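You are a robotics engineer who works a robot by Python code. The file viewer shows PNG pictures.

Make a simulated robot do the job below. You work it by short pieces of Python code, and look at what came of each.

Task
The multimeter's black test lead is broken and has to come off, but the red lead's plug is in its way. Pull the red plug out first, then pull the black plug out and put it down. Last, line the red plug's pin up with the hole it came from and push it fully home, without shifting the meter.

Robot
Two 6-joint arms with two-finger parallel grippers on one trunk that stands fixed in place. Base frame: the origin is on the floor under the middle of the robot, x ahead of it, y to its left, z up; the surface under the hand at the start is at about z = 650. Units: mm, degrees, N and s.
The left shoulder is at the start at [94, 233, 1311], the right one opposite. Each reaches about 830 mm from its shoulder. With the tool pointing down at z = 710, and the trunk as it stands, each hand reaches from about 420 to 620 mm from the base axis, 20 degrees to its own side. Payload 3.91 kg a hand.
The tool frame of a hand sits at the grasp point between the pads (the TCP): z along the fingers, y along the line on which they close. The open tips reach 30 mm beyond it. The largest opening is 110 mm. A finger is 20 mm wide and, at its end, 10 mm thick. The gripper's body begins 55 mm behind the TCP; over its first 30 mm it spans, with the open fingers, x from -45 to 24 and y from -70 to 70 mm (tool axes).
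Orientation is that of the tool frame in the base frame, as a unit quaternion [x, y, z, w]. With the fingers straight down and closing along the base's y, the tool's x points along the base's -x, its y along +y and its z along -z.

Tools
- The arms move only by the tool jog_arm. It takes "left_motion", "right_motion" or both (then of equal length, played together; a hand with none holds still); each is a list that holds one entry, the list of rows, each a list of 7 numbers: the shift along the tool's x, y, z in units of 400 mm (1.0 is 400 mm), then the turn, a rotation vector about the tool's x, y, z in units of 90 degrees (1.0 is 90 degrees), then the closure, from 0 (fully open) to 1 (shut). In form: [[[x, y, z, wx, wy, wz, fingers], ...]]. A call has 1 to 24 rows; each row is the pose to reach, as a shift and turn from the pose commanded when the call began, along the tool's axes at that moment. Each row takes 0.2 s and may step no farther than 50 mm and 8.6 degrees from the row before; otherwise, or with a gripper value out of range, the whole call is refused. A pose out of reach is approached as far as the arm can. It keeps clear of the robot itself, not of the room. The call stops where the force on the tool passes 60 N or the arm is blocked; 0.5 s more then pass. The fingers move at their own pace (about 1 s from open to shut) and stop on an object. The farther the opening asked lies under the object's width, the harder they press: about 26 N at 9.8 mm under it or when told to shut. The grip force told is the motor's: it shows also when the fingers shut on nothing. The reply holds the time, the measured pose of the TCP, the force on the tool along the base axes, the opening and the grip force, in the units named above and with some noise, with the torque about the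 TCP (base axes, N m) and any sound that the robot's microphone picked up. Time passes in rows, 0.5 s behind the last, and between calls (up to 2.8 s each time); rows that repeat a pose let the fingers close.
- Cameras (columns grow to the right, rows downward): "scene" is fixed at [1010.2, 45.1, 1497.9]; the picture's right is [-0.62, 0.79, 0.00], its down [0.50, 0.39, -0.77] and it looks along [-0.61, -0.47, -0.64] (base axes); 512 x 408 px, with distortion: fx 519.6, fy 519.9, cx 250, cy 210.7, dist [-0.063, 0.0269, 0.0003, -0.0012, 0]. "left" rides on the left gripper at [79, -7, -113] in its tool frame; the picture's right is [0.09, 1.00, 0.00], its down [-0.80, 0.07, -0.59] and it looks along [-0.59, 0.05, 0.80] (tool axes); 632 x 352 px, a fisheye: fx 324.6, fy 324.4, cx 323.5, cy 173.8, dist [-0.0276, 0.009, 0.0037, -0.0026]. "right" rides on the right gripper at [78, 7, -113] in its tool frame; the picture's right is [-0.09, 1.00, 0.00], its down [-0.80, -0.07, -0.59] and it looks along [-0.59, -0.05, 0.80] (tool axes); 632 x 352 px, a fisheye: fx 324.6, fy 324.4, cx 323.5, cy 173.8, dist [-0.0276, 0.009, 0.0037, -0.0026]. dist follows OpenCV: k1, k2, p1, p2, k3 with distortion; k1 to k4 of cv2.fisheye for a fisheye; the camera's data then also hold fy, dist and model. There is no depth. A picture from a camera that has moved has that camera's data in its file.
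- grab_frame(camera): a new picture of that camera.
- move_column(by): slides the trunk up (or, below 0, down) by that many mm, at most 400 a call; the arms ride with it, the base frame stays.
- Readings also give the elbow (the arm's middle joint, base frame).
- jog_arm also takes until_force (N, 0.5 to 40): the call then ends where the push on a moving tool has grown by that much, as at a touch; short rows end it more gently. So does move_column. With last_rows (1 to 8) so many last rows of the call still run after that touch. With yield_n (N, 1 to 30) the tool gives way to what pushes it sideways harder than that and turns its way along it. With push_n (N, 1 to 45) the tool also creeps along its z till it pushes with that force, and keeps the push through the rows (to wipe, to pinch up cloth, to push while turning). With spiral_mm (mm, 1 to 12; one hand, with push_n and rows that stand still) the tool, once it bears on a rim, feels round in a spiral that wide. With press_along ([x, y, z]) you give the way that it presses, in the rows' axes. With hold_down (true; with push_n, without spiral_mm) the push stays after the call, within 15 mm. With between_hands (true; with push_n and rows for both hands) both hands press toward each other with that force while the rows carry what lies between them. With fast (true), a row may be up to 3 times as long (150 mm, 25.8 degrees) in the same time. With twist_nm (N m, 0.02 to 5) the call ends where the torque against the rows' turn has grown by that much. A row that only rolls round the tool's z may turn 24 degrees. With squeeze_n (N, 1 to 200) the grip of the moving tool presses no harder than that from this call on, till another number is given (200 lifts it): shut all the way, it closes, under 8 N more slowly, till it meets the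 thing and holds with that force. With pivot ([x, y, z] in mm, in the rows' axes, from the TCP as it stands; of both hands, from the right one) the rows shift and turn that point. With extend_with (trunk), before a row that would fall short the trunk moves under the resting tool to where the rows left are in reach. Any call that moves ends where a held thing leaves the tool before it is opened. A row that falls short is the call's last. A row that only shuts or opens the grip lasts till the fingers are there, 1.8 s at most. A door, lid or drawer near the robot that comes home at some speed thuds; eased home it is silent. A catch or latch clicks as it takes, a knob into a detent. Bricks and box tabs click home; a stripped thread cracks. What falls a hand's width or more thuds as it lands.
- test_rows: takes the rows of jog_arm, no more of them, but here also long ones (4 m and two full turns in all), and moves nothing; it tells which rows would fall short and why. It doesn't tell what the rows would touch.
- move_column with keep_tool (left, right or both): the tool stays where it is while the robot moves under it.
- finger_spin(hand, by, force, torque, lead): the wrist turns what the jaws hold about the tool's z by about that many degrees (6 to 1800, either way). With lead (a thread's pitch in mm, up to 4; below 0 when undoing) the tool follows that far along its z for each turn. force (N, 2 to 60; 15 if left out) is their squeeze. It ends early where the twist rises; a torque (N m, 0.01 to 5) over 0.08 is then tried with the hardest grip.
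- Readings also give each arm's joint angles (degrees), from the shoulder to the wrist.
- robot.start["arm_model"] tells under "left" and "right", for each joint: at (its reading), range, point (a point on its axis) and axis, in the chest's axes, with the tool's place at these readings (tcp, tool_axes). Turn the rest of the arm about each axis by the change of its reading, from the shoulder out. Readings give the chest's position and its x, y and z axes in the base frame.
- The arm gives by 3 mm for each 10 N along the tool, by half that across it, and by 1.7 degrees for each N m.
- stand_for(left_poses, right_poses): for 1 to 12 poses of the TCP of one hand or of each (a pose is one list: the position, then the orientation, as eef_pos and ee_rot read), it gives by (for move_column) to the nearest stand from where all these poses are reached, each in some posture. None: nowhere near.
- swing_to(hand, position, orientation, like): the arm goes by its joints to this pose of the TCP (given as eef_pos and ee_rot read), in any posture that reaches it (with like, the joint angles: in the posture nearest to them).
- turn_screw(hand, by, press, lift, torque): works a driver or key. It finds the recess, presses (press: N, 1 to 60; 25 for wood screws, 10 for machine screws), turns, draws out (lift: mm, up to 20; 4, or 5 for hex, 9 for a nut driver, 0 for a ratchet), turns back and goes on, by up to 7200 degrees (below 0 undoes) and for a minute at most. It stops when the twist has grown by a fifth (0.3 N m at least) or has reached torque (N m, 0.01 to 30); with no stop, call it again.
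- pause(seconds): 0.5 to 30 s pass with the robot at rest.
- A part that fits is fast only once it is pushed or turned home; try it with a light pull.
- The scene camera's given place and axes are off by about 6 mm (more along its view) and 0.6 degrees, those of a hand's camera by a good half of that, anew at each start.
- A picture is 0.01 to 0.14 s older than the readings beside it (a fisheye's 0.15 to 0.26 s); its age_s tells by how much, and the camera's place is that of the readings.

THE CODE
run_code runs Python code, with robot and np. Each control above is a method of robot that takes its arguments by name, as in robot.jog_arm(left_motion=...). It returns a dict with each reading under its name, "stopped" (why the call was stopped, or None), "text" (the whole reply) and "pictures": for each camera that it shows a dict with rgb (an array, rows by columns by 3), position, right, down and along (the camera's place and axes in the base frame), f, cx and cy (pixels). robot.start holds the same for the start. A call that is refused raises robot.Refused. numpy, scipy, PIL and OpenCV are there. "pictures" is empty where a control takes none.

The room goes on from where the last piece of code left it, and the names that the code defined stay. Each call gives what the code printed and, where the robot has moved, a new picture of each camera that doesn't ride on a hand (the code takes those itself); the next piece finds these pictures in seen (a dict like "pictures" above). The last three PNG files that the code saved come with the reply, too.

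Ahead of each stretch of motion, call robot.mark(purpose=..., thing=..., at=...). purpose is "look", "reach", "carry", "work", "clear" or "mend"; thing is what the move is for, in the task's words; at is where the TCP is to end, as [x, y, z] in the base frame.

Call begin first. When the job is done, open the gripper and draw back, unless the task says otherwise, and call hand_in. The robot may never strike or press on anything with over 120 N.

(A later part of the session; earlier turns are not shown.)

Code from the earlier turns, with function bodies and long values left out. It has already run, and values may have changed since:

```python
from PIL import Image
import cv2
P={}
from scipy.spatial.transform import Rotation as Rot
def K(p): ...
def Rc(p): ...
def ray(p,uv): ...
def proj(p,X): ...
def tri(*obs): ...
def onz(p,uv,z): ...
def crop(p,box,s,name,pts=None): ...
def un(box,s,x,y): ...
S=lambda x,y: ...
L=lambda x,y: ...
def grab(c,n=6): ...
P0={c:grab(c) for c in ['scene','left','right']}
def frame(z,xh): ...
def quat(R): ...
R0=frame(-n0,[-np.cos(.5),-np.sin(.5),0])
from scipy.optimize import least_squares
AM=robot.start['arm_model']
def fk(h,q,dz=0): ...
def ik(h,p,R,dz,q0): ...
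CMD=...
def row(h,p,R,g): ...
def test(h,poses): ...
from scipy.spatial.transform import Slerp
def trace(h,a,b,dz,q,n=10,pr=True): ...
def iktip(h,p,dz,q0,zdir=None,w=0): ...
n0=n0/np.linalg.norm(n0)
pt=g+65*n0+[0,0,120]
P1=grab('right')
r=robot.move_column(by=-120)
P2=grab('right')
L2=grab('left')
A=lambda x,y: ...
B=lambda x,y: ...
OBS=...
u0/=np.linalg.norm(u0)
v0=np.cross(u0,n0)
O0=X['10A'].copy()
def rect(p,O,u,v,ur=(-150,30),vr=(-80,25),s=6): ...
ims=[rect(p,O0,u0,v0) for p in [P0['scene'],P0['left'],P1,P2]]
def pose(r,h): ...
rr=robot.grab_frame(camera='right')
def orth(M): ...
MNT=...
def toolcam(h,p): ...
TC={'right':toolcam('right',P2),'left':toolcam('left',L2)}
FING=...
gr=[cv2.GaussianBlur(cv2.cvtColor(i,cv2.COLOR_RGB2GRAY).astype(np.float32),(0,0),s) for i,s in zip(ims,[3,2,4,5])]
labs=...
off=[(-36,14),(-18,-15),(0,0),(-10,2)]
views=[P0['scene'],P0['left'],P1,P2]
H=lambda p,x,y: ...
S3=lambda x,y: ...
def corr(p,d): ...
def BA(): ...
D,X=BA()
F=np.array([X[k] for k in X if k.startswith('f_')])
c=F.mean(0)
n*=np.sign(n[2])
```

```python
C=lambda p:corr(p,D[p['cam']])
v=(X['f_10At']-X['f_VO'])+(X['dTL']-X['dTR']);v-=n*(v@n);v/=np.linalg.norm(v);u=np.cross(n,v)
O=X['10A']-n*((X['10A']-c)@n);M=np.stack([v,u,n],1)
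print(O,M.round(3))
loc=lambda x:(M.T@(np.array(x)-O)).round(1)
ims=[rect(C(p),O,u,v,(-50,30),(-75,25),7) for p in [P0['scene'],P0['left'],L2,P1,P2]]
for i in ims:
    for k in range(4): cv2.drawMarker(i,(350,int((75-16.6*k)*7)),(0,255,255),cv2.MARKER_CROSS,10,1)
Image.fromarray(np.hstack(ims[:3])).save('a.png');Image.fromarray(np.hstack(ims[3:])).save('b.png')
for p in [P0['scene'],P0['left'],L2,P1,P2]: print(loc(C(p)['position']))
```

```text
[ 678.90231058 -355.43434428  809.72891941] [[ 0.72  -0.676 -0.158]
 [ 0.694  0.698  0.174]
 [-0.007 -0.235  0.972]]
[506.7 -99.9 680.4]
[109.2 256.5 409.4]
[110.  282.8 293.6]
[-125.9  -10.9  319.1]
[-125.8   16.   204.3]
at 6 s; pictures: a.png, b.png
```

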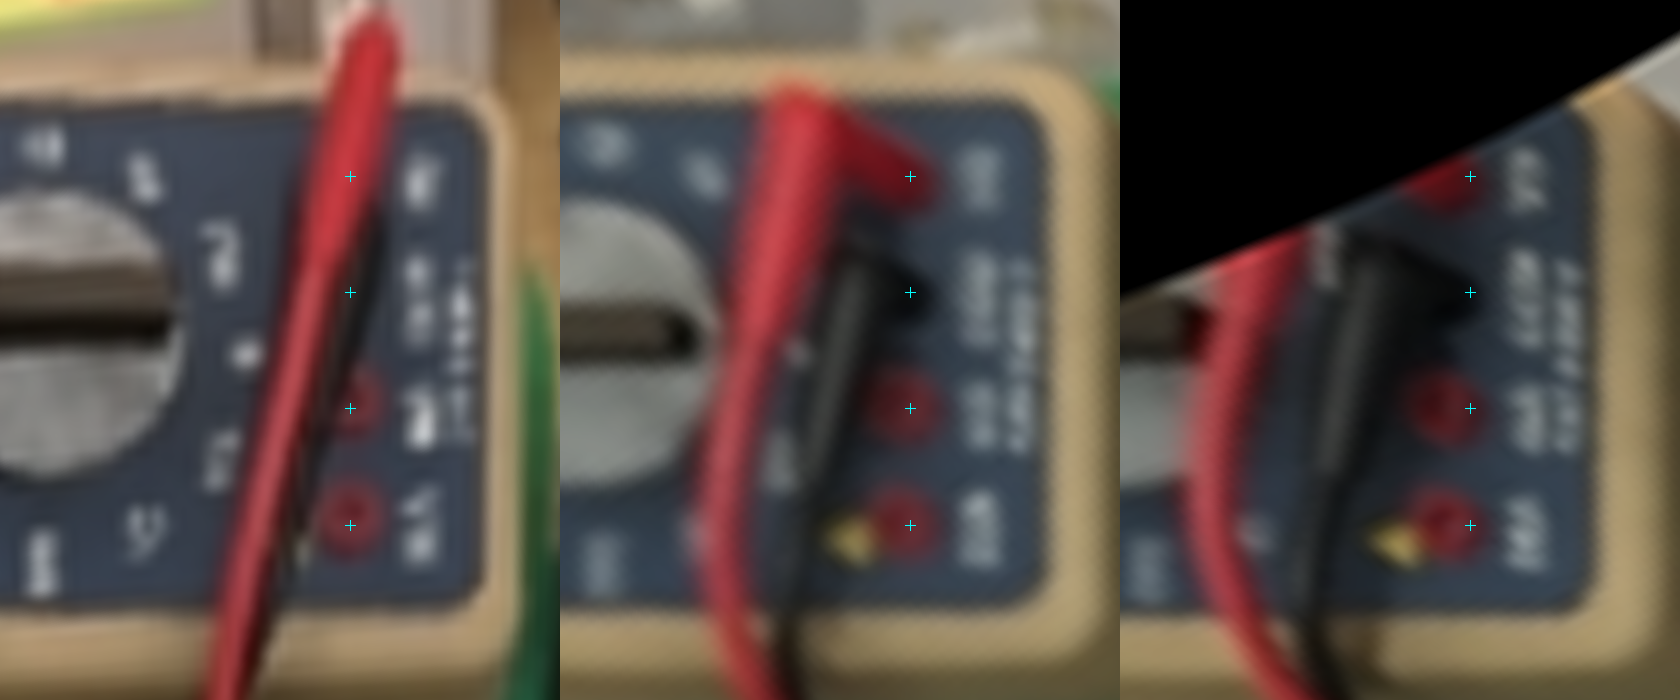

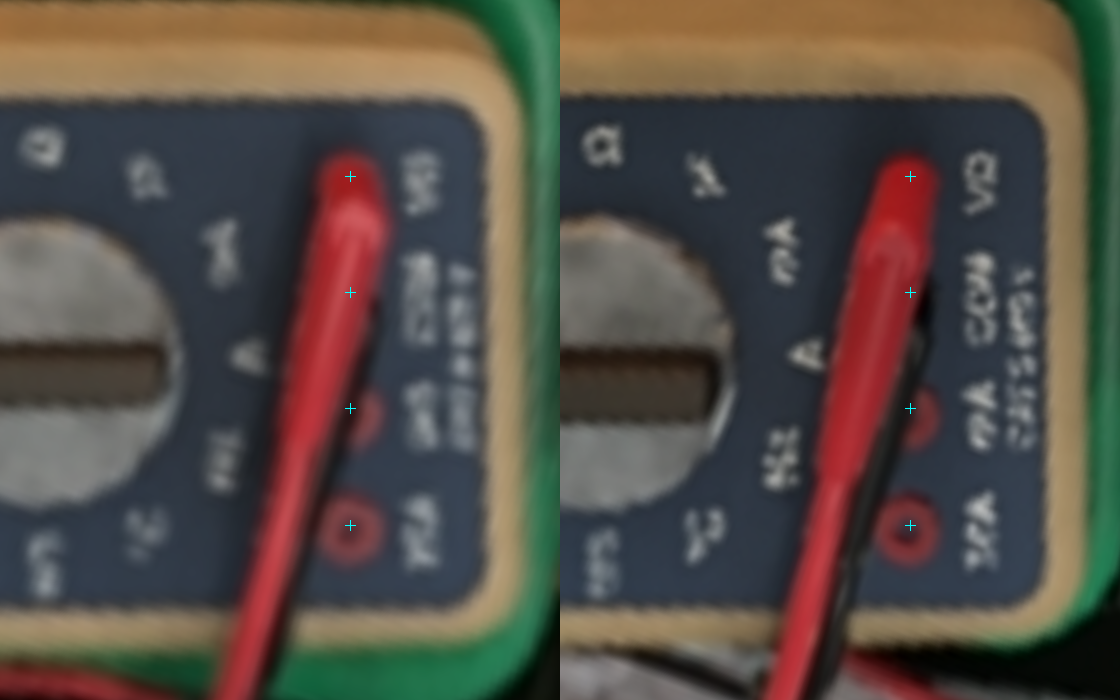

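```python
CMD['right']=[pt-[0,0,120],R0.copy(),0.]
CMD['left']=[np.array([598.7,-28.3,914.]),Rot.from_quat([-0.001,1,0.001,0]).as_matrix(),0.]
G=lambda w:1-w/110
def path(h,wps,N,gs=None):
    p0,Ra,g0=CMD[h];ps=np.array([p0]+[w[0] for w in wps]);Rs=Rot.from_matrix([Ra]+[w[1] for w in wps])
    d=np.r_[0,np.cumsum([max(np.linalg.norm(ps[i+1]-ps[i]),200*(Rs[i].inv()*Rs[i+1]).magnitude(),1e-3) for i in range(len(wps))])];d/=d[-1]
    from scipy.interpolate import PchipInterpolator
    t=np.arange(1,N+1)/N;s=np.clip(.5*t+.5*(3*t**2-2*t**3),0,1)
    pp=PchipInterpolator(d,ps)(s);RR=Slerp(d,Rs)(s).as_matrix()
    g1=g0 if gs is None else gs
    return [(pp[i],RR[i],g1) for i in range(N)]
def show(r):
    print('stopped',r['stopped'],'t',r['time_s'])
    for h in ['left','right']: print(h,r[h+'_eef_pos'],'cmd',CMD[h][0].round(1),'F',r[h+'_contact_force'],'T',r[h+'_ft_torque'],'open',r[h+'_opening'],r[h+'_grasp_force'],r[h+'_joint angles'])
    known=('left_','right_','time_s','trunk','chest')
    print([l for l in r['text'].split('\n') if not l.startswith(known) or 'mean' in l],r['chest position'])
def play(left=None,right=None,dry=False,**kw):
    a={}
    for h,ps in [('left',left),('right',right)]:
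        if ps is not None: a[h+'_motion']=[[[float(x) for x in row(h,*p)] for p in ps]]
    if dry: return robot.test_rows(**a)['text']
    r=robot.jog_arm(**a,**kw)
    for h,ps in [('left',left),('right',right)]:
        if ps is not None:
            CMD[h]=[np.array(ps[-1][0]),ps[-1][1],ps[-1][2]]
            if r['stopped']: CMD[h][0],CMD[h][1]=pose(r,h)
    show(r);return r
th=np.radians(13.6);a=v*np.cos(th)-u*np.sin(th)
Rg=frame(-n,-a);JV=O-49.2*v;JC=O-32.8*v
gR=JV+42*n-.5*a
ps=path('right',[(gR+22*n,Rg)],6,G(26));print(play(right=ps,dry=True))
robot.mark(purpose='reach',thing='red plug',at=[float(x) for x in gR])
r=play(right=ps)
def grab(c,n=5):
    ps=[robot.grab_frame(camera=c)['pictures'][c] for i in range(n)]
    p=dict(ps[-1]);p['rgb']=np.mean([q['rgb'].astype(float) for q in ps],0).round().astype(np.uint8);p['cam']=c
    return p
```

```text
every row is in reach
stopped None t 7.5
left [599.2, -26.8, 913.5] cmd [598.7 -28.3 914. ] F [1.3, 0.4, 0.2] T [0.01, 0.0, -0.01] open 109.8 0.0 [55.7, -18.5, 0.0, 62.5, -5.7, -115.6, 24.3]
right [633.1, -376.7, 872.9] cmd [ 632.9 -378.7  872.3] F [0.2, 0.1, 0.2] T [0.04, 0.0, 0.0] open 26.2 0.1 [39.9, 24.0, 0.0, 74.8, 12.7, -105.9, -30.2]
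["right joints allow a turn about the tool's z of: [200.0, -140.0]"] [6.8, -2.3, 1181.3]
at 7 s; pictures: scene
```

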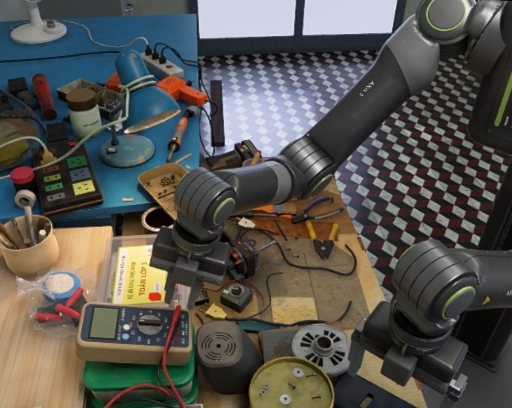

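```python
P3=grab('right')
t,R=CMD['right'][:2];w=r['right_opening']/2
pts=[t+R@[x,y,30] for x in (-10,10) for y in (-w,w)]+[JV,JV+25*n,JV+21*n+31*a,O]+[X[k] for k in X if k.startswith('f_')]
crop(P3,(230,60,430,220),7,'a.png',proj(C(P3),pts))
print(R.T@(P3['position']-t),np.degrees(Rot.from_matrix(R.T@Rc(P3)@MNT['right'][1].T).as_rotvec()))
```

```text
[  77.97707381    6.9573612  -113.78666651] [-0.1720318   0.23188743  0.24561167]
at 7 s; pictures: a.png
```

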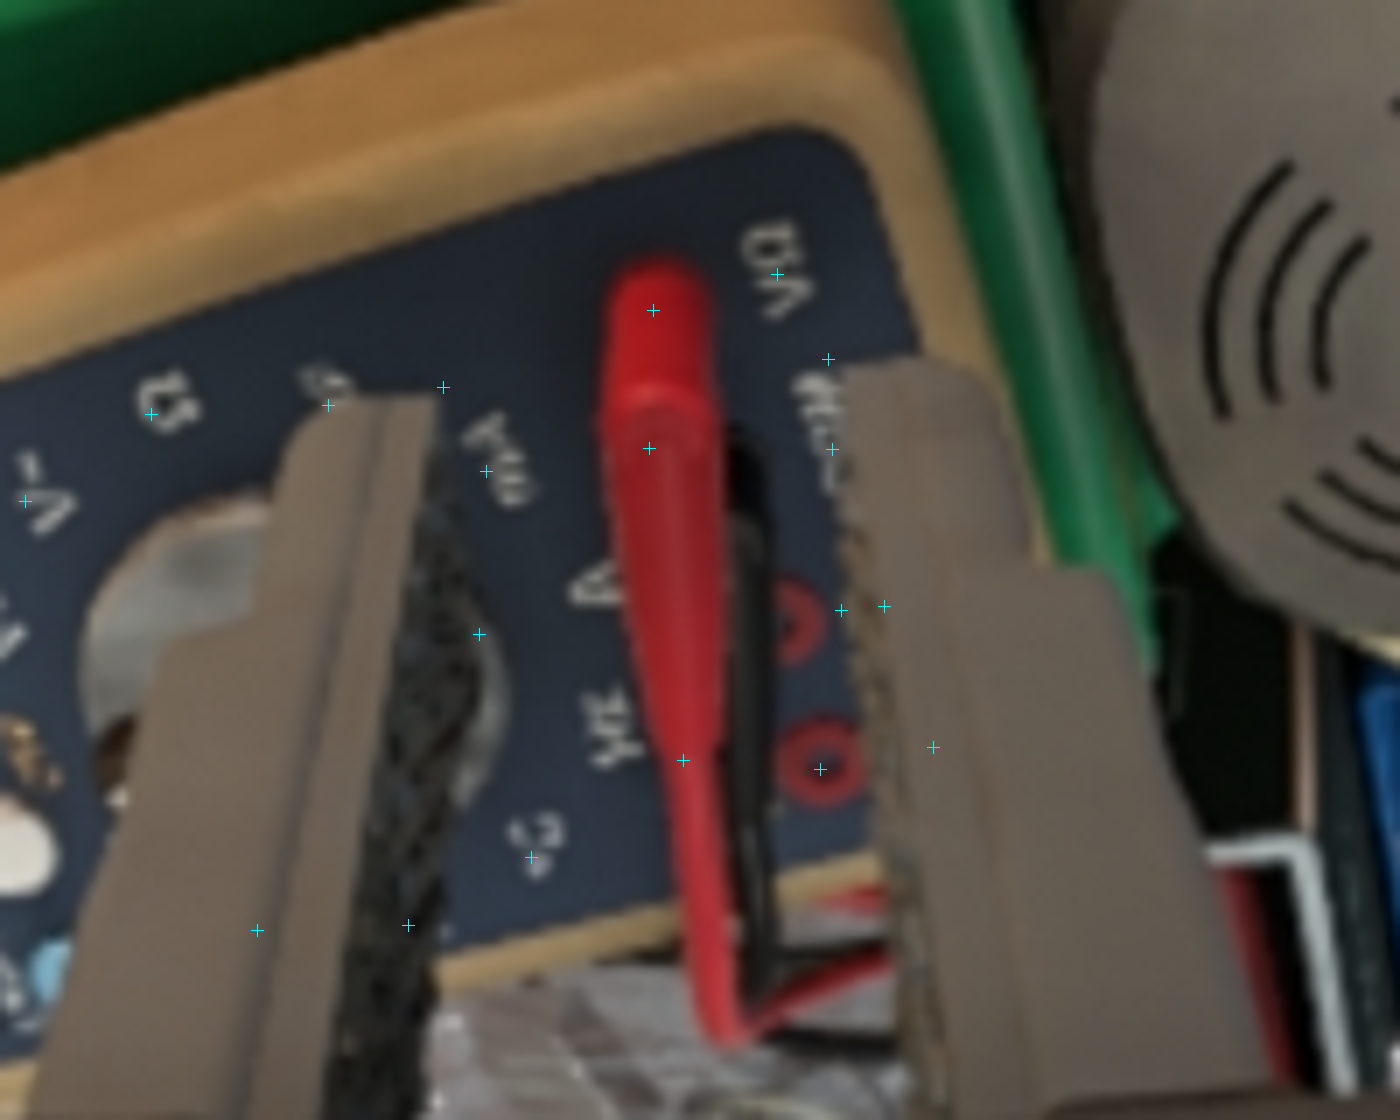

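```python
TR=corr(TC['right'],D['right']);TL=corr(TC['left'],D['left'])
U7=lambda x,y:un((230,60),7,x,y)
for nm,xy,z in [('base',(659,312),64),('head',(661,447),39),('mid',(672,600),43),('end',(690,760),43),('fl',(437,396),30),('fr',(840,368),30),('10A',(823,765),63)]: print(nm,onz(TR,U7(*xy),z))
print(R.T@(X['10A']-t))
CH=np.array(r['chest position']);CA=np.array(r['chest axes']).T
qL=r['left_joint angles'];qR=r['right_joint angles']
for hp in [(650,-270,870),(650,-250,870),(650,-230,870),(630,-250,870),(620,-270,870)]:
  for az in [31,45]:
    for tilt in [0,1]:
        nn=n if tilt else np.array([0,0,1.])
        Rh=frame(-nn,[-np.cos(np.radians(az)),-np.sin(np.radians(az)),0])
        q1,e1=ik('right',np.array(hp)+42*nn,Rh,0,qR)
        Rl=frame(-Rh[:,1],nn)
        q2,e2=ik('left',np.array(hp)-22*Rl[:,2],Rl,0,[50,-21,0,40,70,-40,100])
        print(hp,az,tilt,q1,e1,q2,e2)
```

```text
base [-0.8  0.3 64. ]
head [-0.4  0.8 39. ]
mid [-16.    0.3  43. ]
end [-31.5   0.6  43. ]
fl [  9.4 -13.6  30. ]
fr [ 9.4 13.7 30. ]
10A [-47.1  11.9  63. ]
[-48.32048123  11.56899196  62.98426774]
(650, -270, 870) 31 0 [  51.4   16.2    0.    64.6   17.3 -115.   -24.9] 2.3 [ 61.4 -23.    0.    2.  131.  -38.3  36.8] 7.1
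(650, -270, 870) 31 1 [  46.    11.     0.    77.1    1.6 -113.7  -27.2] 0.0 [ 56.  -23.    0.    5.8 137.5 -46.4  26.7] 20.9
(650, -270, 870) 45 0 [  51.4   16.2    0.    64.6   17.3 -115.   -38.9] 2.3 [ 60.1 -23.    0.    2.  142.3 -36.7  26.5] 43.0
(650, -270, 870) 45 1 [  46.    11.     0.    77.1    1.6 -113.7  -40.8] 0.0 [ 56.3 -23.    0.    2.9 148.3 -46.9  18.6] 41.9
(650, -250, 870) 31 0 [  51.8   13.9    0.    64.8   15.9 -115.   -23.7] 4.0 [ 45.5 -23.    0.   30.5 100.3 -33.2  63. ] 3.6
(650, -250, 870) 31 1 [  46.5    8.4    0.    77.    -0.6 -114.1  -26.5] 0.0 [ 54.4 -22.3   0.    7.  137.9 -47.6  26.3] 11.4
(650, -250, 870) 45 0 [  51.8   13.9    0.    64.8   15.9 -115.   -37.7] 4.0 [ 59.  -23.    0.    2.  146.4 -37.7  22.2] 36.1
(650, -250, 870) 45 1 [  46.5    8.4    0.    77.    -0.6 -114.1  -40.1] 0.0 [ 55.8 -23.    0.    2.1 151.8 -48.6  15.5] 26.8
(650, -230, 870) 31 0 [  52.2   11.7    0.    64.7   14.4 -115.   -22.5] 5.0 [ 40.4 -22.6   0.   39.4  90.5 -34.1  72.1] 0.0
(650, -230, 870) 31 1 [  47.     5.9    0.    76.6   -2.8 -114.3  -25.8] 0.0 [ 53.9 -20.6   0.    7.  137.1 -50.4  27.4] 4.1
(650, -230, 870) 45 0 [  52.2   11.7    0.    64.7   14.4 -115.   -36.5] 5.0 [ 41.5 -23.    0.   33.7 110.7 -28.1  52.2] 32.2
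(650, -230, 870) 45 1 [  47.     5.9    0.    76.6   -2.8 -114.3  -39.4] 0.0 [ 54.8 -23.    0.    2.  154.8 -50.1  12.8] 13.8
(630, -250, 870) 31 0 [  48.1   14.2    0.    70.7   17.2 -115.   -22.8] 17.5 [ 42.4 -23.    0.   34.4  96.3 -36.4  65.9] 15.7
(630, -250, 870) 31 1 [  43.1    7.9    0.    82.7   -1.3 -115.   -26.8] 8.0 [ 52.9 -23.    0.    7.  138.1 -50.   24.6] 0.6
(630, -250, 870) 45 0 [  48.1   14.2    0.    70.7   17.2 -115.   -36.8] 17.5 [ 57.5 -23.    0.    2.  144.8 -41.1  22.2] 48.8
(630, -250, 870) 45 1 [  43.1    7.9    0.    82.7   -1.3 -115.   -40.4] 8.0 [ 54.3 -23.    0.    2.  150.  -51.7  15.6] 33.9
(620, -270, 870) 31 0 [  45.8   16.9    0.    73.8   19.9 -115.   -23.1] 21.6 [ 49.9 -23.    0.   20.  111.5 -38.7  51.8] 27.4
(620, -270, 870) 31 1 [  41.    10.6    0.    85.7    1.2 -115.   -27.3] 12.0 [ 55.8 -23.    0.    2.7 137.4 -51.9  24.8] 17.5
(620, -270, 870) 45 0 [  45.8   16.9    0.    73.8   19.9 -115.   -37.1] 21.6 [ 57.9 -23.    0.    2.  140.3 -41.6  26.1] 59.8
(620, -270, 870) 45 1 [  41.    10.6    0.    85.7    1.2 -115.   -40.9] 12.0 [ 54.6 -23.    0.    2.  146.3 -51.8  18.1] 50.4
at 7 s; pictures: none, as the robot has not moved
```

```python
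gR=gR+0.5*Rg[:,1]
r=play(right=path('right',[(gR,Rg)],4,G(18)))
P4=grab('right');S4=grab('scene')
crop(P4,(250,80,410,220),7,'a.png',proj(TR,[[0,0,42],[0,0,17],[-31,0,21]]))
crop(S4,(130,260,230,370),9,'b.png')
```

```text
stopped None t 8.5
left [599.1, -26.9, 913.6] cmd [598.7 -28.3 914. ] F [0.3, -0.3, 0.8] T [0.01, -0.02, 0.03] open 109.8 0.1 [55.7, -18.5, 0.0, 62.5, -5.7, -115.6, 24.3]
right [635.3, -381.8, 851.1] cmd [ 636.2 -382.1  850.8] F [0.3, -0.1, -0.6] T [-0.02, -0.01, 0.0] open 18.2 0.0 [39.2, 23.5, 0.0, 71.6, 12.2, -102.1, -31.2]
["right joints allow a turn about the tool's z of: [200.0, -140.0]"] [6.8, -2.5, 1181.3]
at 9 s; pictures: scene, a.png, b.png
```

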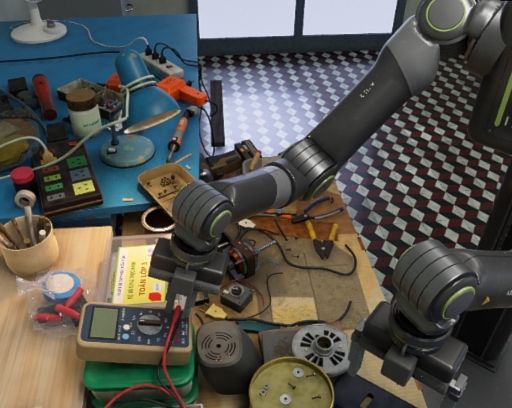

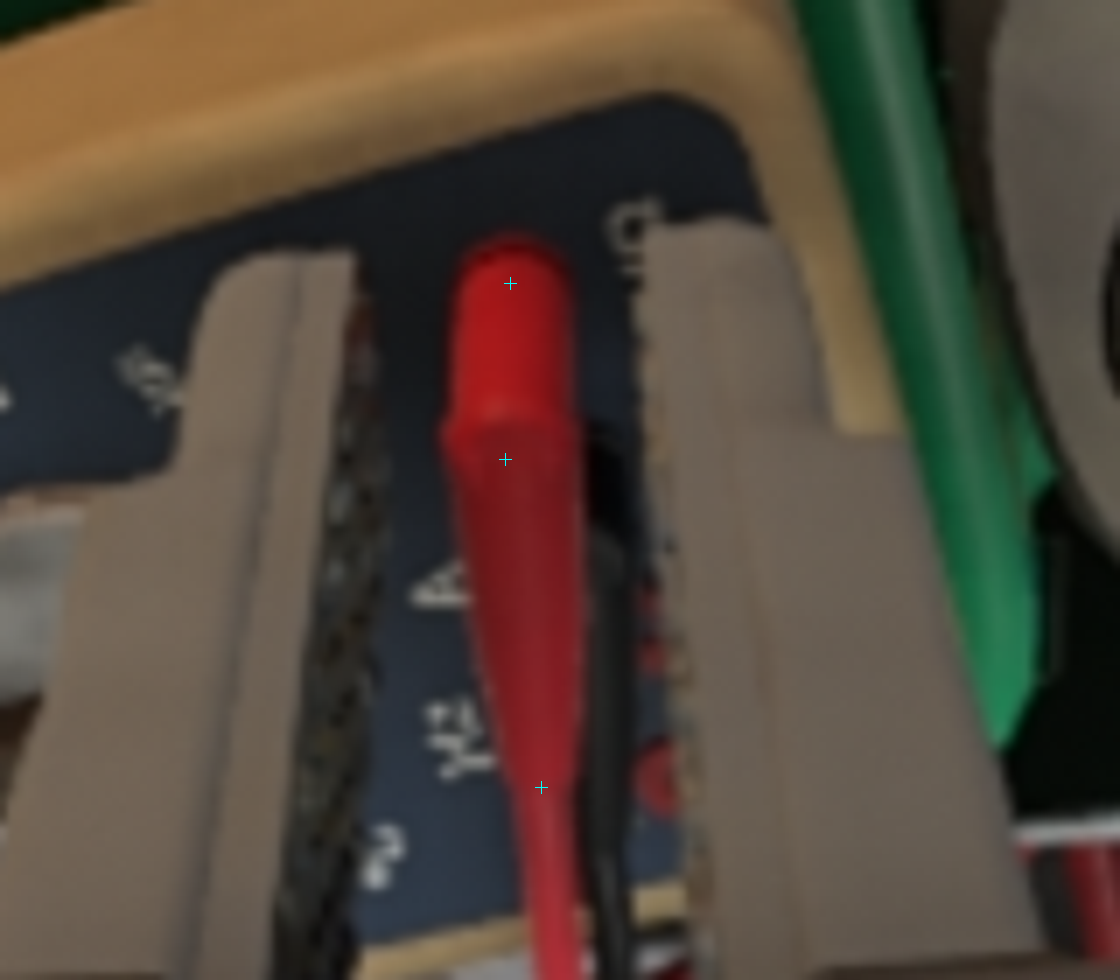

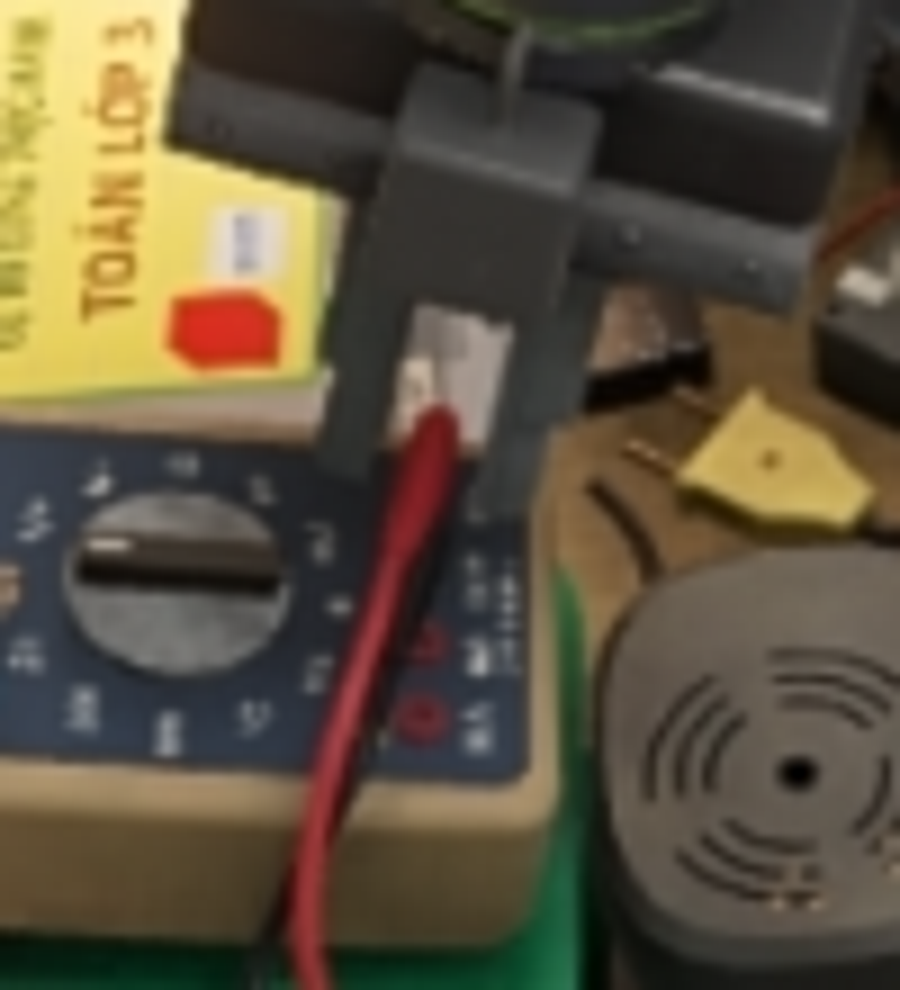

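```python
gR=gR+0.4*Rg[:,1]
r=play(right=[(gR,Rg,1.)]*3)
P5=grab('right');S5=grab('scene');rH=r
crop(P5,(250,80,410,220),7,'a.png',proj(TR,[[0,0,42],[0,0,17],[-31,0,21]]))
crop(S5,(130,260,230,370),9,'b.png')
def shift(pa,pb,box):
    x0,y0,x1,y1=box
    A_=cv2.cvtColor(pa['rgb'],cv2.COLOR_RGB2GRAY).astype(np.float32);B_=cv2.cvtColor(pb['rgb'],cv2.COLOR_RGB2GRAY).astype(np.float32)
    T=A_[y0:y1,x0:x1];m=12
    res=cv2.matchTemplate(B_[y0-m:y1+m,x0-m:x1+m],T,cv2.TM_CCOEFF_NORMED);l=cv2.minMaxLoc(res)[3]
    W=np.array([[1,0,x0-m+l[0]],[0,1,y0-m+l[1]]],np.float32)
    try: cc,W=cv2.findTransformECC(T,B_,W,cv2.MOTION_TRANSLATION,(3,50,1e-5),None,1)
    except Exception: cc=0
    return (W[:,2]-[x0,y0]).round(2),round(cc,2)
def meter(s): print('meter px shift: display',shift(P0['scene'],s,(82,305,132,346)),'jacks',shift(P0['scene'],s,(173,334,192,352)),'dial',shift(P0['scene'],s,(135,318,163,347)))
meter(S5)
```

```text
stopped None t 9.7
left [599.1, -26.9, 913.5] cmd [598.7 -28.3 914. ] F [-0.4, 0.0, 0.8] T [0.0, -0.03, -0.01] open 109.8 0.0 [55.6, -18.5, 0.0, 62.5, -5.7, -115.6, 24.3]
right [634.9, -381.8, 850.2] cmd [ 636.  -381.8  850.7] F [0.6, -0.2, 0.5] T [0.01, 0.0, -0.02] open 7.7 26.0 [38.8, 23.7, 0.0, 72.2, 12.8, -101.9, -31.0]
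['left_mean force: [-0.21, 0.05, 0.28]', 'right_mean force: [0.09, -0.59, 0.04]', "right joints allow a turn about the tool's z of: [200.0, -140.0]"] [6.7, -2.6, 1181.3]
meter px shift: display (array([0.1 , 0.02]), 0.99) jacks (array([0.11, 0.02]), 0.98) dial (array([ 0.01, -0.05]), 0.97)
at 10 s; pictures: scene, a.png, b.png
```

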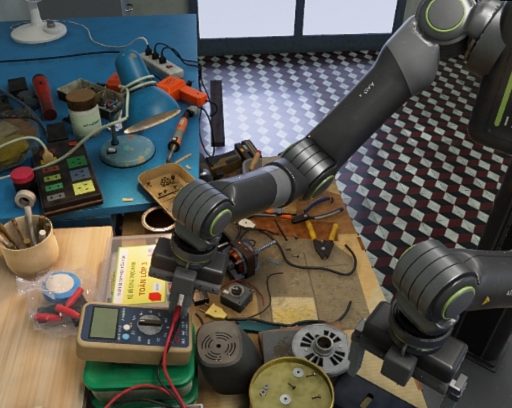

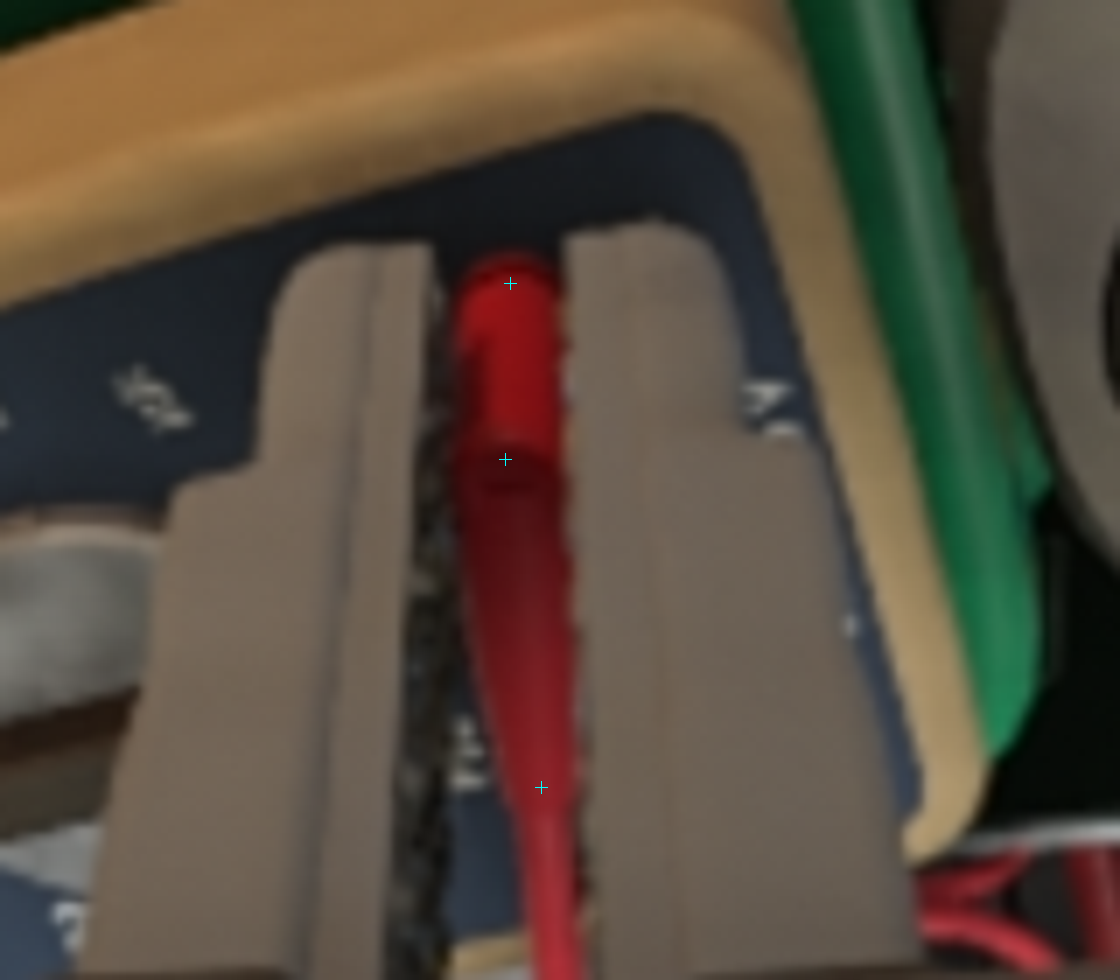

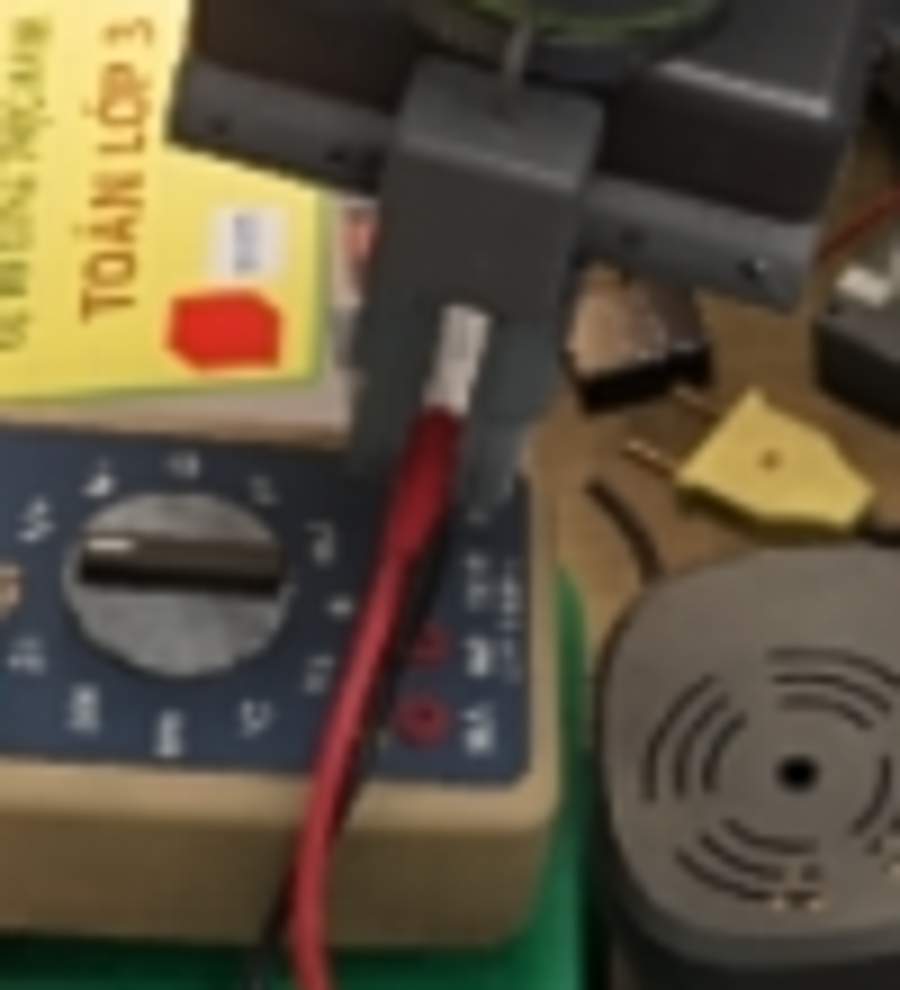

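```python
def camtool(p):
    h=p['cam'];R=Rc(p)@MNT[h][1].T;return p['position']-R@MNT[h][0],R
for p in [P4,P5]:
    t,R=camtool(p);print(Rg.T@(t-gR),np.degrees(Rot.from_matrix(Rg.T@R).as_rotvec()))
robot.mark(purpose='work',thing='red plug',at=[float(x) for x in gR+35*n])
r=play(right=[(gR+d*n,Rg,1.) for d in (1.5,3,4.5,6)])
P6=grab('right');S6=grab('scene');meter(S6)
t,R=camtool(P6);print(Rg.T@(t-gR),np.degrees(Rot.from_matrix(Rg.T@R).as_rotvec()))
crop(P6,(250,80,410,220),7,'a.png',proj(TR,[[0,0,42],[0,0,17],[-31,0,21]]))
crop(S6,(70,260,230,400),7,'b.png')
```

```text
[ 0.77777713  0.12735652 -0.20546812] [-0.1905499   0.27798333 -0.15376464]
[ 0.94431011  0.56430923 -1.41702242] [-0.33314854 -0.17829718 -0.14574318]
stopped None t 10.9
left [599.3, -27.0, 913.4] cmd [598.7 -28.3 914. ] F [0.8, 0.4, 0.7] T [0.03, -0.05, 0.0] open 109.8 0.1 [55.6, -18.5, 0.0, 62.6, -5.8, -115.7, 24.2]
right [634.3, -381.4, 855.1] cmd [ 635.  -380.7  856.5] F [0.6, -1.1, -2.4] T [0.1, 0.2, 0.01] open 8.0 26.0 [39.0, 23.7, 0.0, 72.7, 12.7, -103.0, -30.9]
["right joints allow a turn about the tool's z of: [200.0, -140.0]"] [6.6, -2.8, 1182.3]
meter px shift: display (array([ 0.65, -0.19]), 0.96) jacks (array([ 1.09, -1.3 ]), 0.96) dial (array([ 0.52, -0.81]), 0.94)
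[ 1.10499808 -0.1779533  -5.23895036] [-0.43254924  0.00361165 -0.16534798]
at 11 s; pictures: scene, a.png, b.png
```

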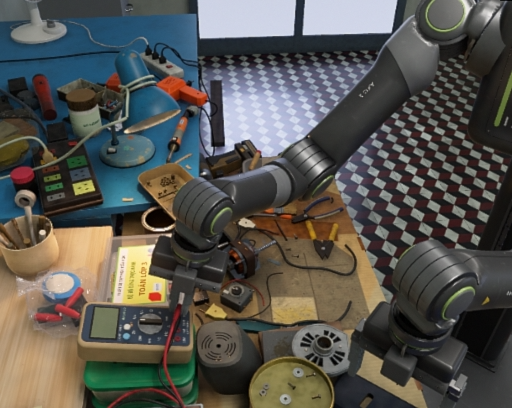

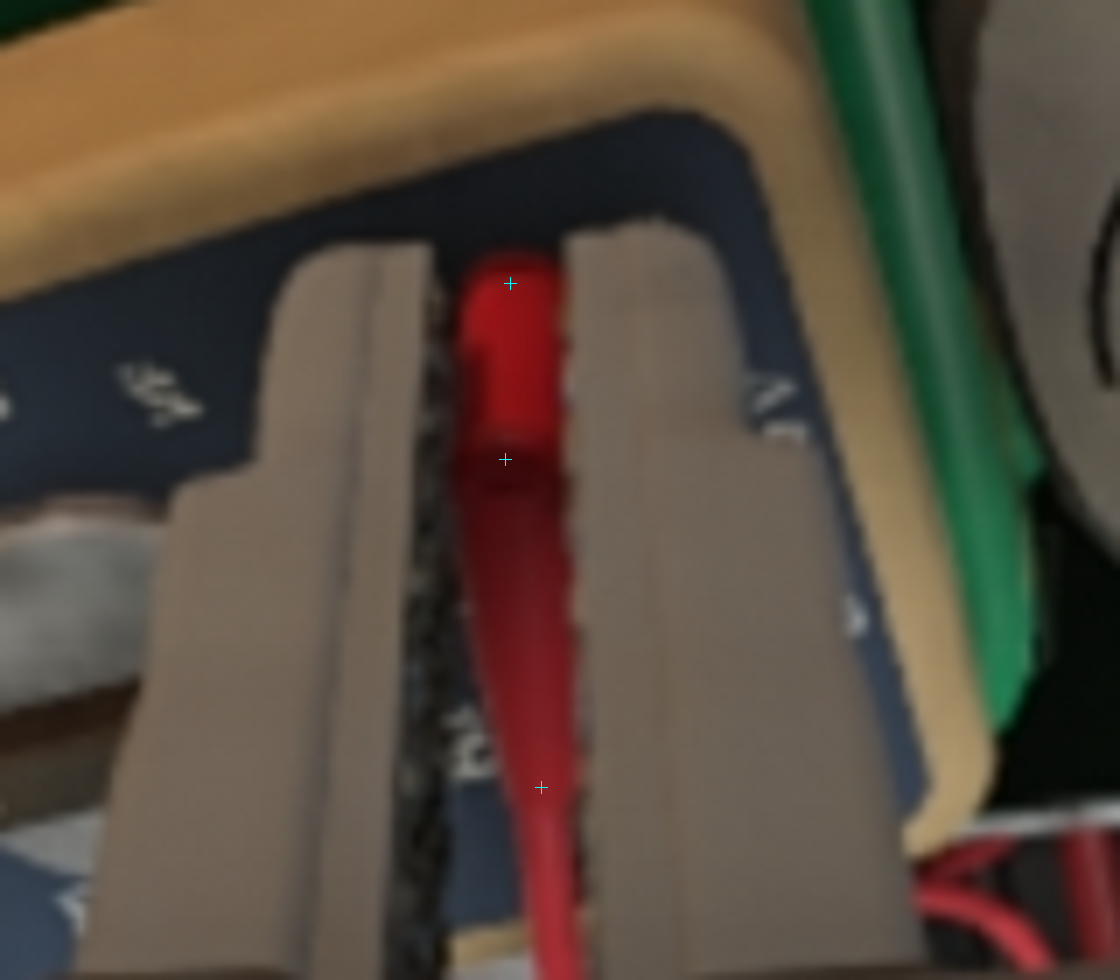

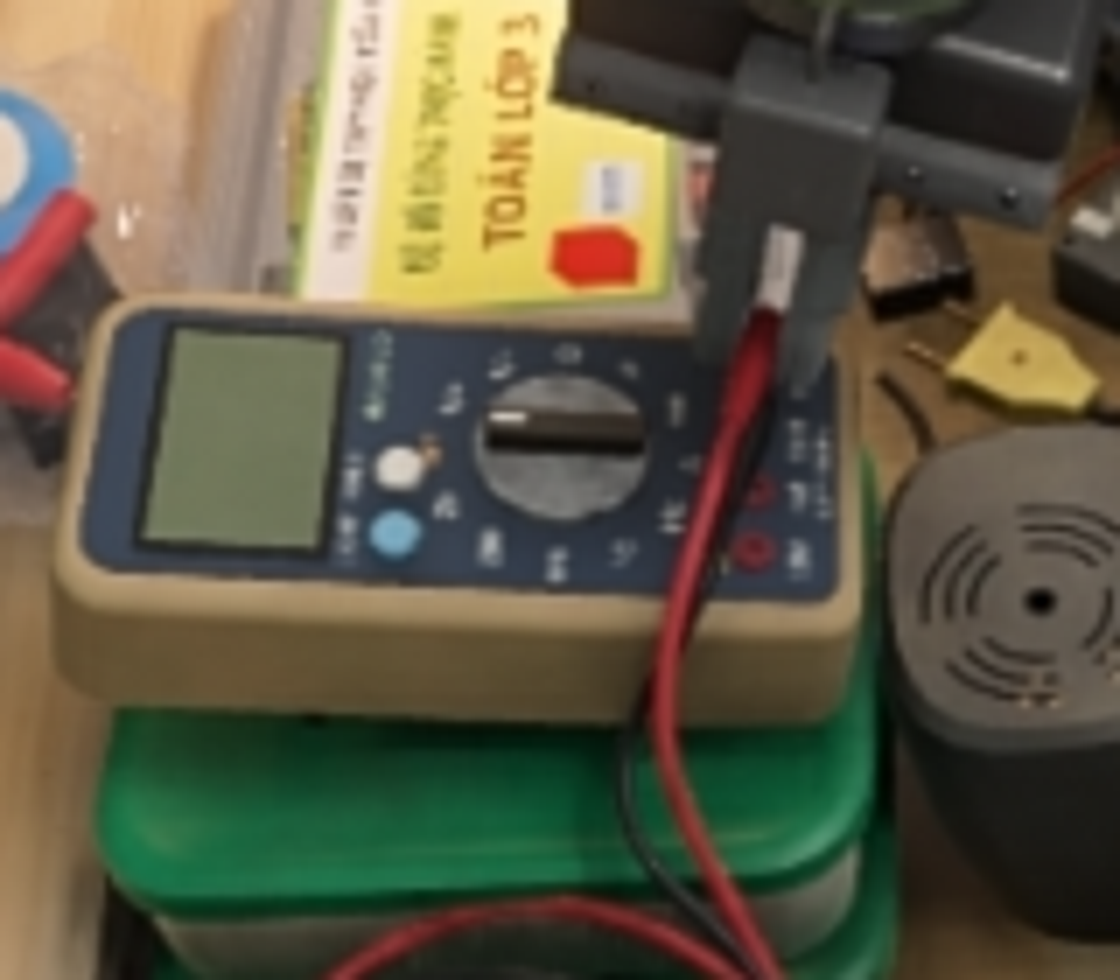

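```python
robot.mark(purpose='mend',thing='multimeter',at=[float(x) for x in gR])
r=play(right=[(gR+d*n,Rg,1.) for d in (4,2,.8,0)])
S7=grab('scene');meter(S7)
for nm,xy,z in [('bench far corner',(975,462),650),('bench edge',(1090,750),650),('bench edge2',(1280,1220),650),('blue corner',(597,610),750),('tub',(850,530),700),('gun',(740,425),720)]: print(nm,onz(C(P0['scene']),un((0,0),3,*xy),z))
T=lambda *o:tri(*[(C(p),uv) for p,uv in o])
print('motor',T(S3(745,745),H(P0['right'],637,80)))
print('tray',T(S3(685,635),H(P0['right'],533,65)),T(S3(555,695),H(P0['right'],520,210)))
print('grey fan hub',T(S3(972,1025),H(P0['right'],958,182)))
print('lamp rim',T(S3(540,332),H(P0['right'],157,142)),T(S3(375,397),H(P0['right'],213,367)))
CH=np.array(r['chest position']);print(CH)
for h in ['left','right']: print(h,fk(h,r[h+'_joint angles'])[0]-r[h+'_eef_pos'])
rng=np.random.default_rng(0)
def allik(h,p,R,dz,N=14):
    rg=np.array(AM[h]['range']);out=[]
    for i in range(N):
        q,e=ik(h,p,R,dz,rng.uniform(rg[:,0],rg[:,1]))
        if e<1 and not any(np.abs(q-o).max()<3 for o in out): out.append(q)
    return out
for dz in [-250,-300,-350]:
    for lean in [20,30,45,60]:
        Rl=Rg@Rot.from_euler('y',-lean,degrees=True).as_matrix()
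        p=JV+19*n-22*Rl[:,2]
        for q in allik('right',p,Rl,dz): print(dz,lean,Rl[:,2].round(2),q,fk('right',q,dz)[2][[3,5]].round().tolist())
```

```text
stopped None t 12.0
left [598.7, -26.8, 913.7] cmd [598.7 -28.3 914. ] F [-0.3, 0.4, -0.6] T [0.02, -0.03, -0.01] open 109.8 0.1 [55.7, -18.5, 0.0, 62.4, -5.7, -115.6, 24.3]
right [634.0, -382.2, 851.8] cmd [ 636.  -381.8  850.7] F [-1.5, 0.6, 1.1] T [0.07, -0.11, 0.0] open 7.6 26.8 [38.7, 23.6, 0.0, 72.3, 12.6, -101.7, -30.9]
["right joints allow a turn about the tool's z of: [200.0, -140.0]"] [5.7, -1.7, 1182.7]
meter px shift: display (array([0.31, 0.33]), 0.98) jacks (array([0.39, 0.1 ]), 0.97) dial (array([0.25, 0.18]), 0.95)
bench far corner [-142.4 -570.3  650. ]
bench edge [ 150.2 -284.9  650. ]
bench edge2 [435.5  -2.1 650. ]
blue corner [ 346.5 -615.7  750. ]
tub [  84.8 -562.7  700. ]
gun [  34.9 -723.5  720. ]
motor (array([ 366.1, -465.5,  713.5]), [6.6, 6.6])
tray (array([ 339.7, -535.8,  762.3]), [1.5, 1.5]) (array([ 446.9, -563. ,  763.3]), [0.2, 0.2])
grey fan hub (array([ 465.3, -203.1,  704.9]), [0.1, 0.1])
lamp rim (array([ 302.6, -697.4,  942. ]), [1.7, 1.7]) (array([ 438.9, -721.8,  944.5]), [3.0, 3.0])
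[   5.7   -1.7 1182.7]
left [-3.77124723  1.82470855  2.20171214]
right [-2.27095525  3.23432841  2.64092661]
-250 20 [ 0.44  0.01 -0.9 ] [  51.8   41.7    0.    89.3 -138.   113.4  159.4] [[351.0, -431.0, 808.0], [547.0, -388.0, 1019.0]]
-250 20 [ 0.44  0.01 -0.9 ] [  51.8   41.7    0.    89.3   42.  -113.4  -20.5] [[351.0, -431.0, 808.0], [547.0, -388.0, 1018.0]]
-250 30 [ 0.57  0.1  -0.82] [  45.9   46.8    0.    94.4   51.  -101.6  -17.3] [[319.0, -461.0, 799.0], [520.0, -408.0, 1002.0]]
-250 30 [ 0.57  0.1  -0.82] [  45.9   46.8    0.    94.3 -129.   101.6  162.6] [[319.0, -461.0, 799.0], [521.0, -408.0, 1002.0]]
-250 45 [ 0.72  0.24 -0.65] [  36.    53.8    0.    99.2 -118.4   80.   163.7] [[266.0, -499.0, 791.0], [488.0, -437.0, 967.0]]
-250 45 [ 0.72  0.24 -0.65] [ 35.9  53.8   0.   99.2  61.6 -80.  -16.2] [[266.0, -499.0, 791.0], [488.0, -437.0, 967.0]]
-250 60 [ 0.82  0.35 -0.44] [  26.2   58.2    0.   100.7 -109.1   56.9  159.2] [[218.0, -522.0, 784.0], [466.0, -462.0, 923.0]]
-250 60 [ 0.82  0.35 -0.44] [ 26.2  58.2   0.  100.7  70.8 -56.9 -20.7] [[218.0, -522.0, 784.0], [466.0, -462.0, 923.0]]
-300 30 [ 0.57  0.1  -0.82] [  52.6   48.1    0.    92.2   52.6 -106.6  -16.8] [[338.0, -460.0, 782.0], [520.0, -408.0, 1002.0]]
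-300 30 [ 0.57  0.1  -0.82] [  52.6   48.1    0.    92.2 -127.4  106.6  163.2] [[338.0, -460.0, 782.0], [520.0, -408.0, 1002.0]]
-300 45 [ 0.72  0.24 -0.65] [  42.4   55.8    0.    98.  -116.    85.1  165.3] [[284.0, -501.0, 770.0], [488.0, -437.0, 967.0]]
-300 45 [ 0.72  0.24 -0.65] [ 42.4  55.8   0.   98.   64.  -85.1 -14.7] [[284.0, -501.0, 770.0], [488.0, -437.0, 967.0]]
-300 60 [ 0.82  0.35 -0.44] [ 31.8  61.3   0.  100.7  73.1 -61.3 -17.6] [[233.0, -528.0, 763.0], [466.0, -461.0, 923.0]]
-300 60 [ 0.82  0.35 -0.44] [  31.9   61.3    0.   100.6 -106.9   61.3  162.3] [[233.0, -528.0, 763.0], [466.0, -462.0, 923.0]]
-350 30 [ 0.57  0.1  -0.82] [  60.    48.6    0.    88.7 -127.   111.5  162.8] [[356.0, -454.0, 767.0], [520.0, -409.0, 1002.0]]
-350 30 [ 0.57  0.1  -0.82] [  59.9   48.6    0.    88.8   53.  -111.5  -17.2] [[356.0, -454.0, 766.0], [520.0, -408.0, 1002.0]]
-350 45 [ 0.72  0.24 -0.65] [ 49.8  56.7   0.   95.5  65.4 -90.7 -14. ] [[304.0, -498.0, 750.0], [488.0, -437.0, 967.0]]
-350 60 [ 0.82  0.35 -0.44] [ 38.6  63.3   0.   99.3  75.  -66.5 -15.7] [[251.0, -530.0, 740.0], [466.0, -461.0, 923.0]]
-350 60 [ 0.82  0.35 -0.44] [  38.6   63.2    0.    99.2 -105.    66.6  164.3] [[251.0, -529.0, 740.0], [466.0, -462.0, 923.0]]
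at 12 s; pictures: scene
```

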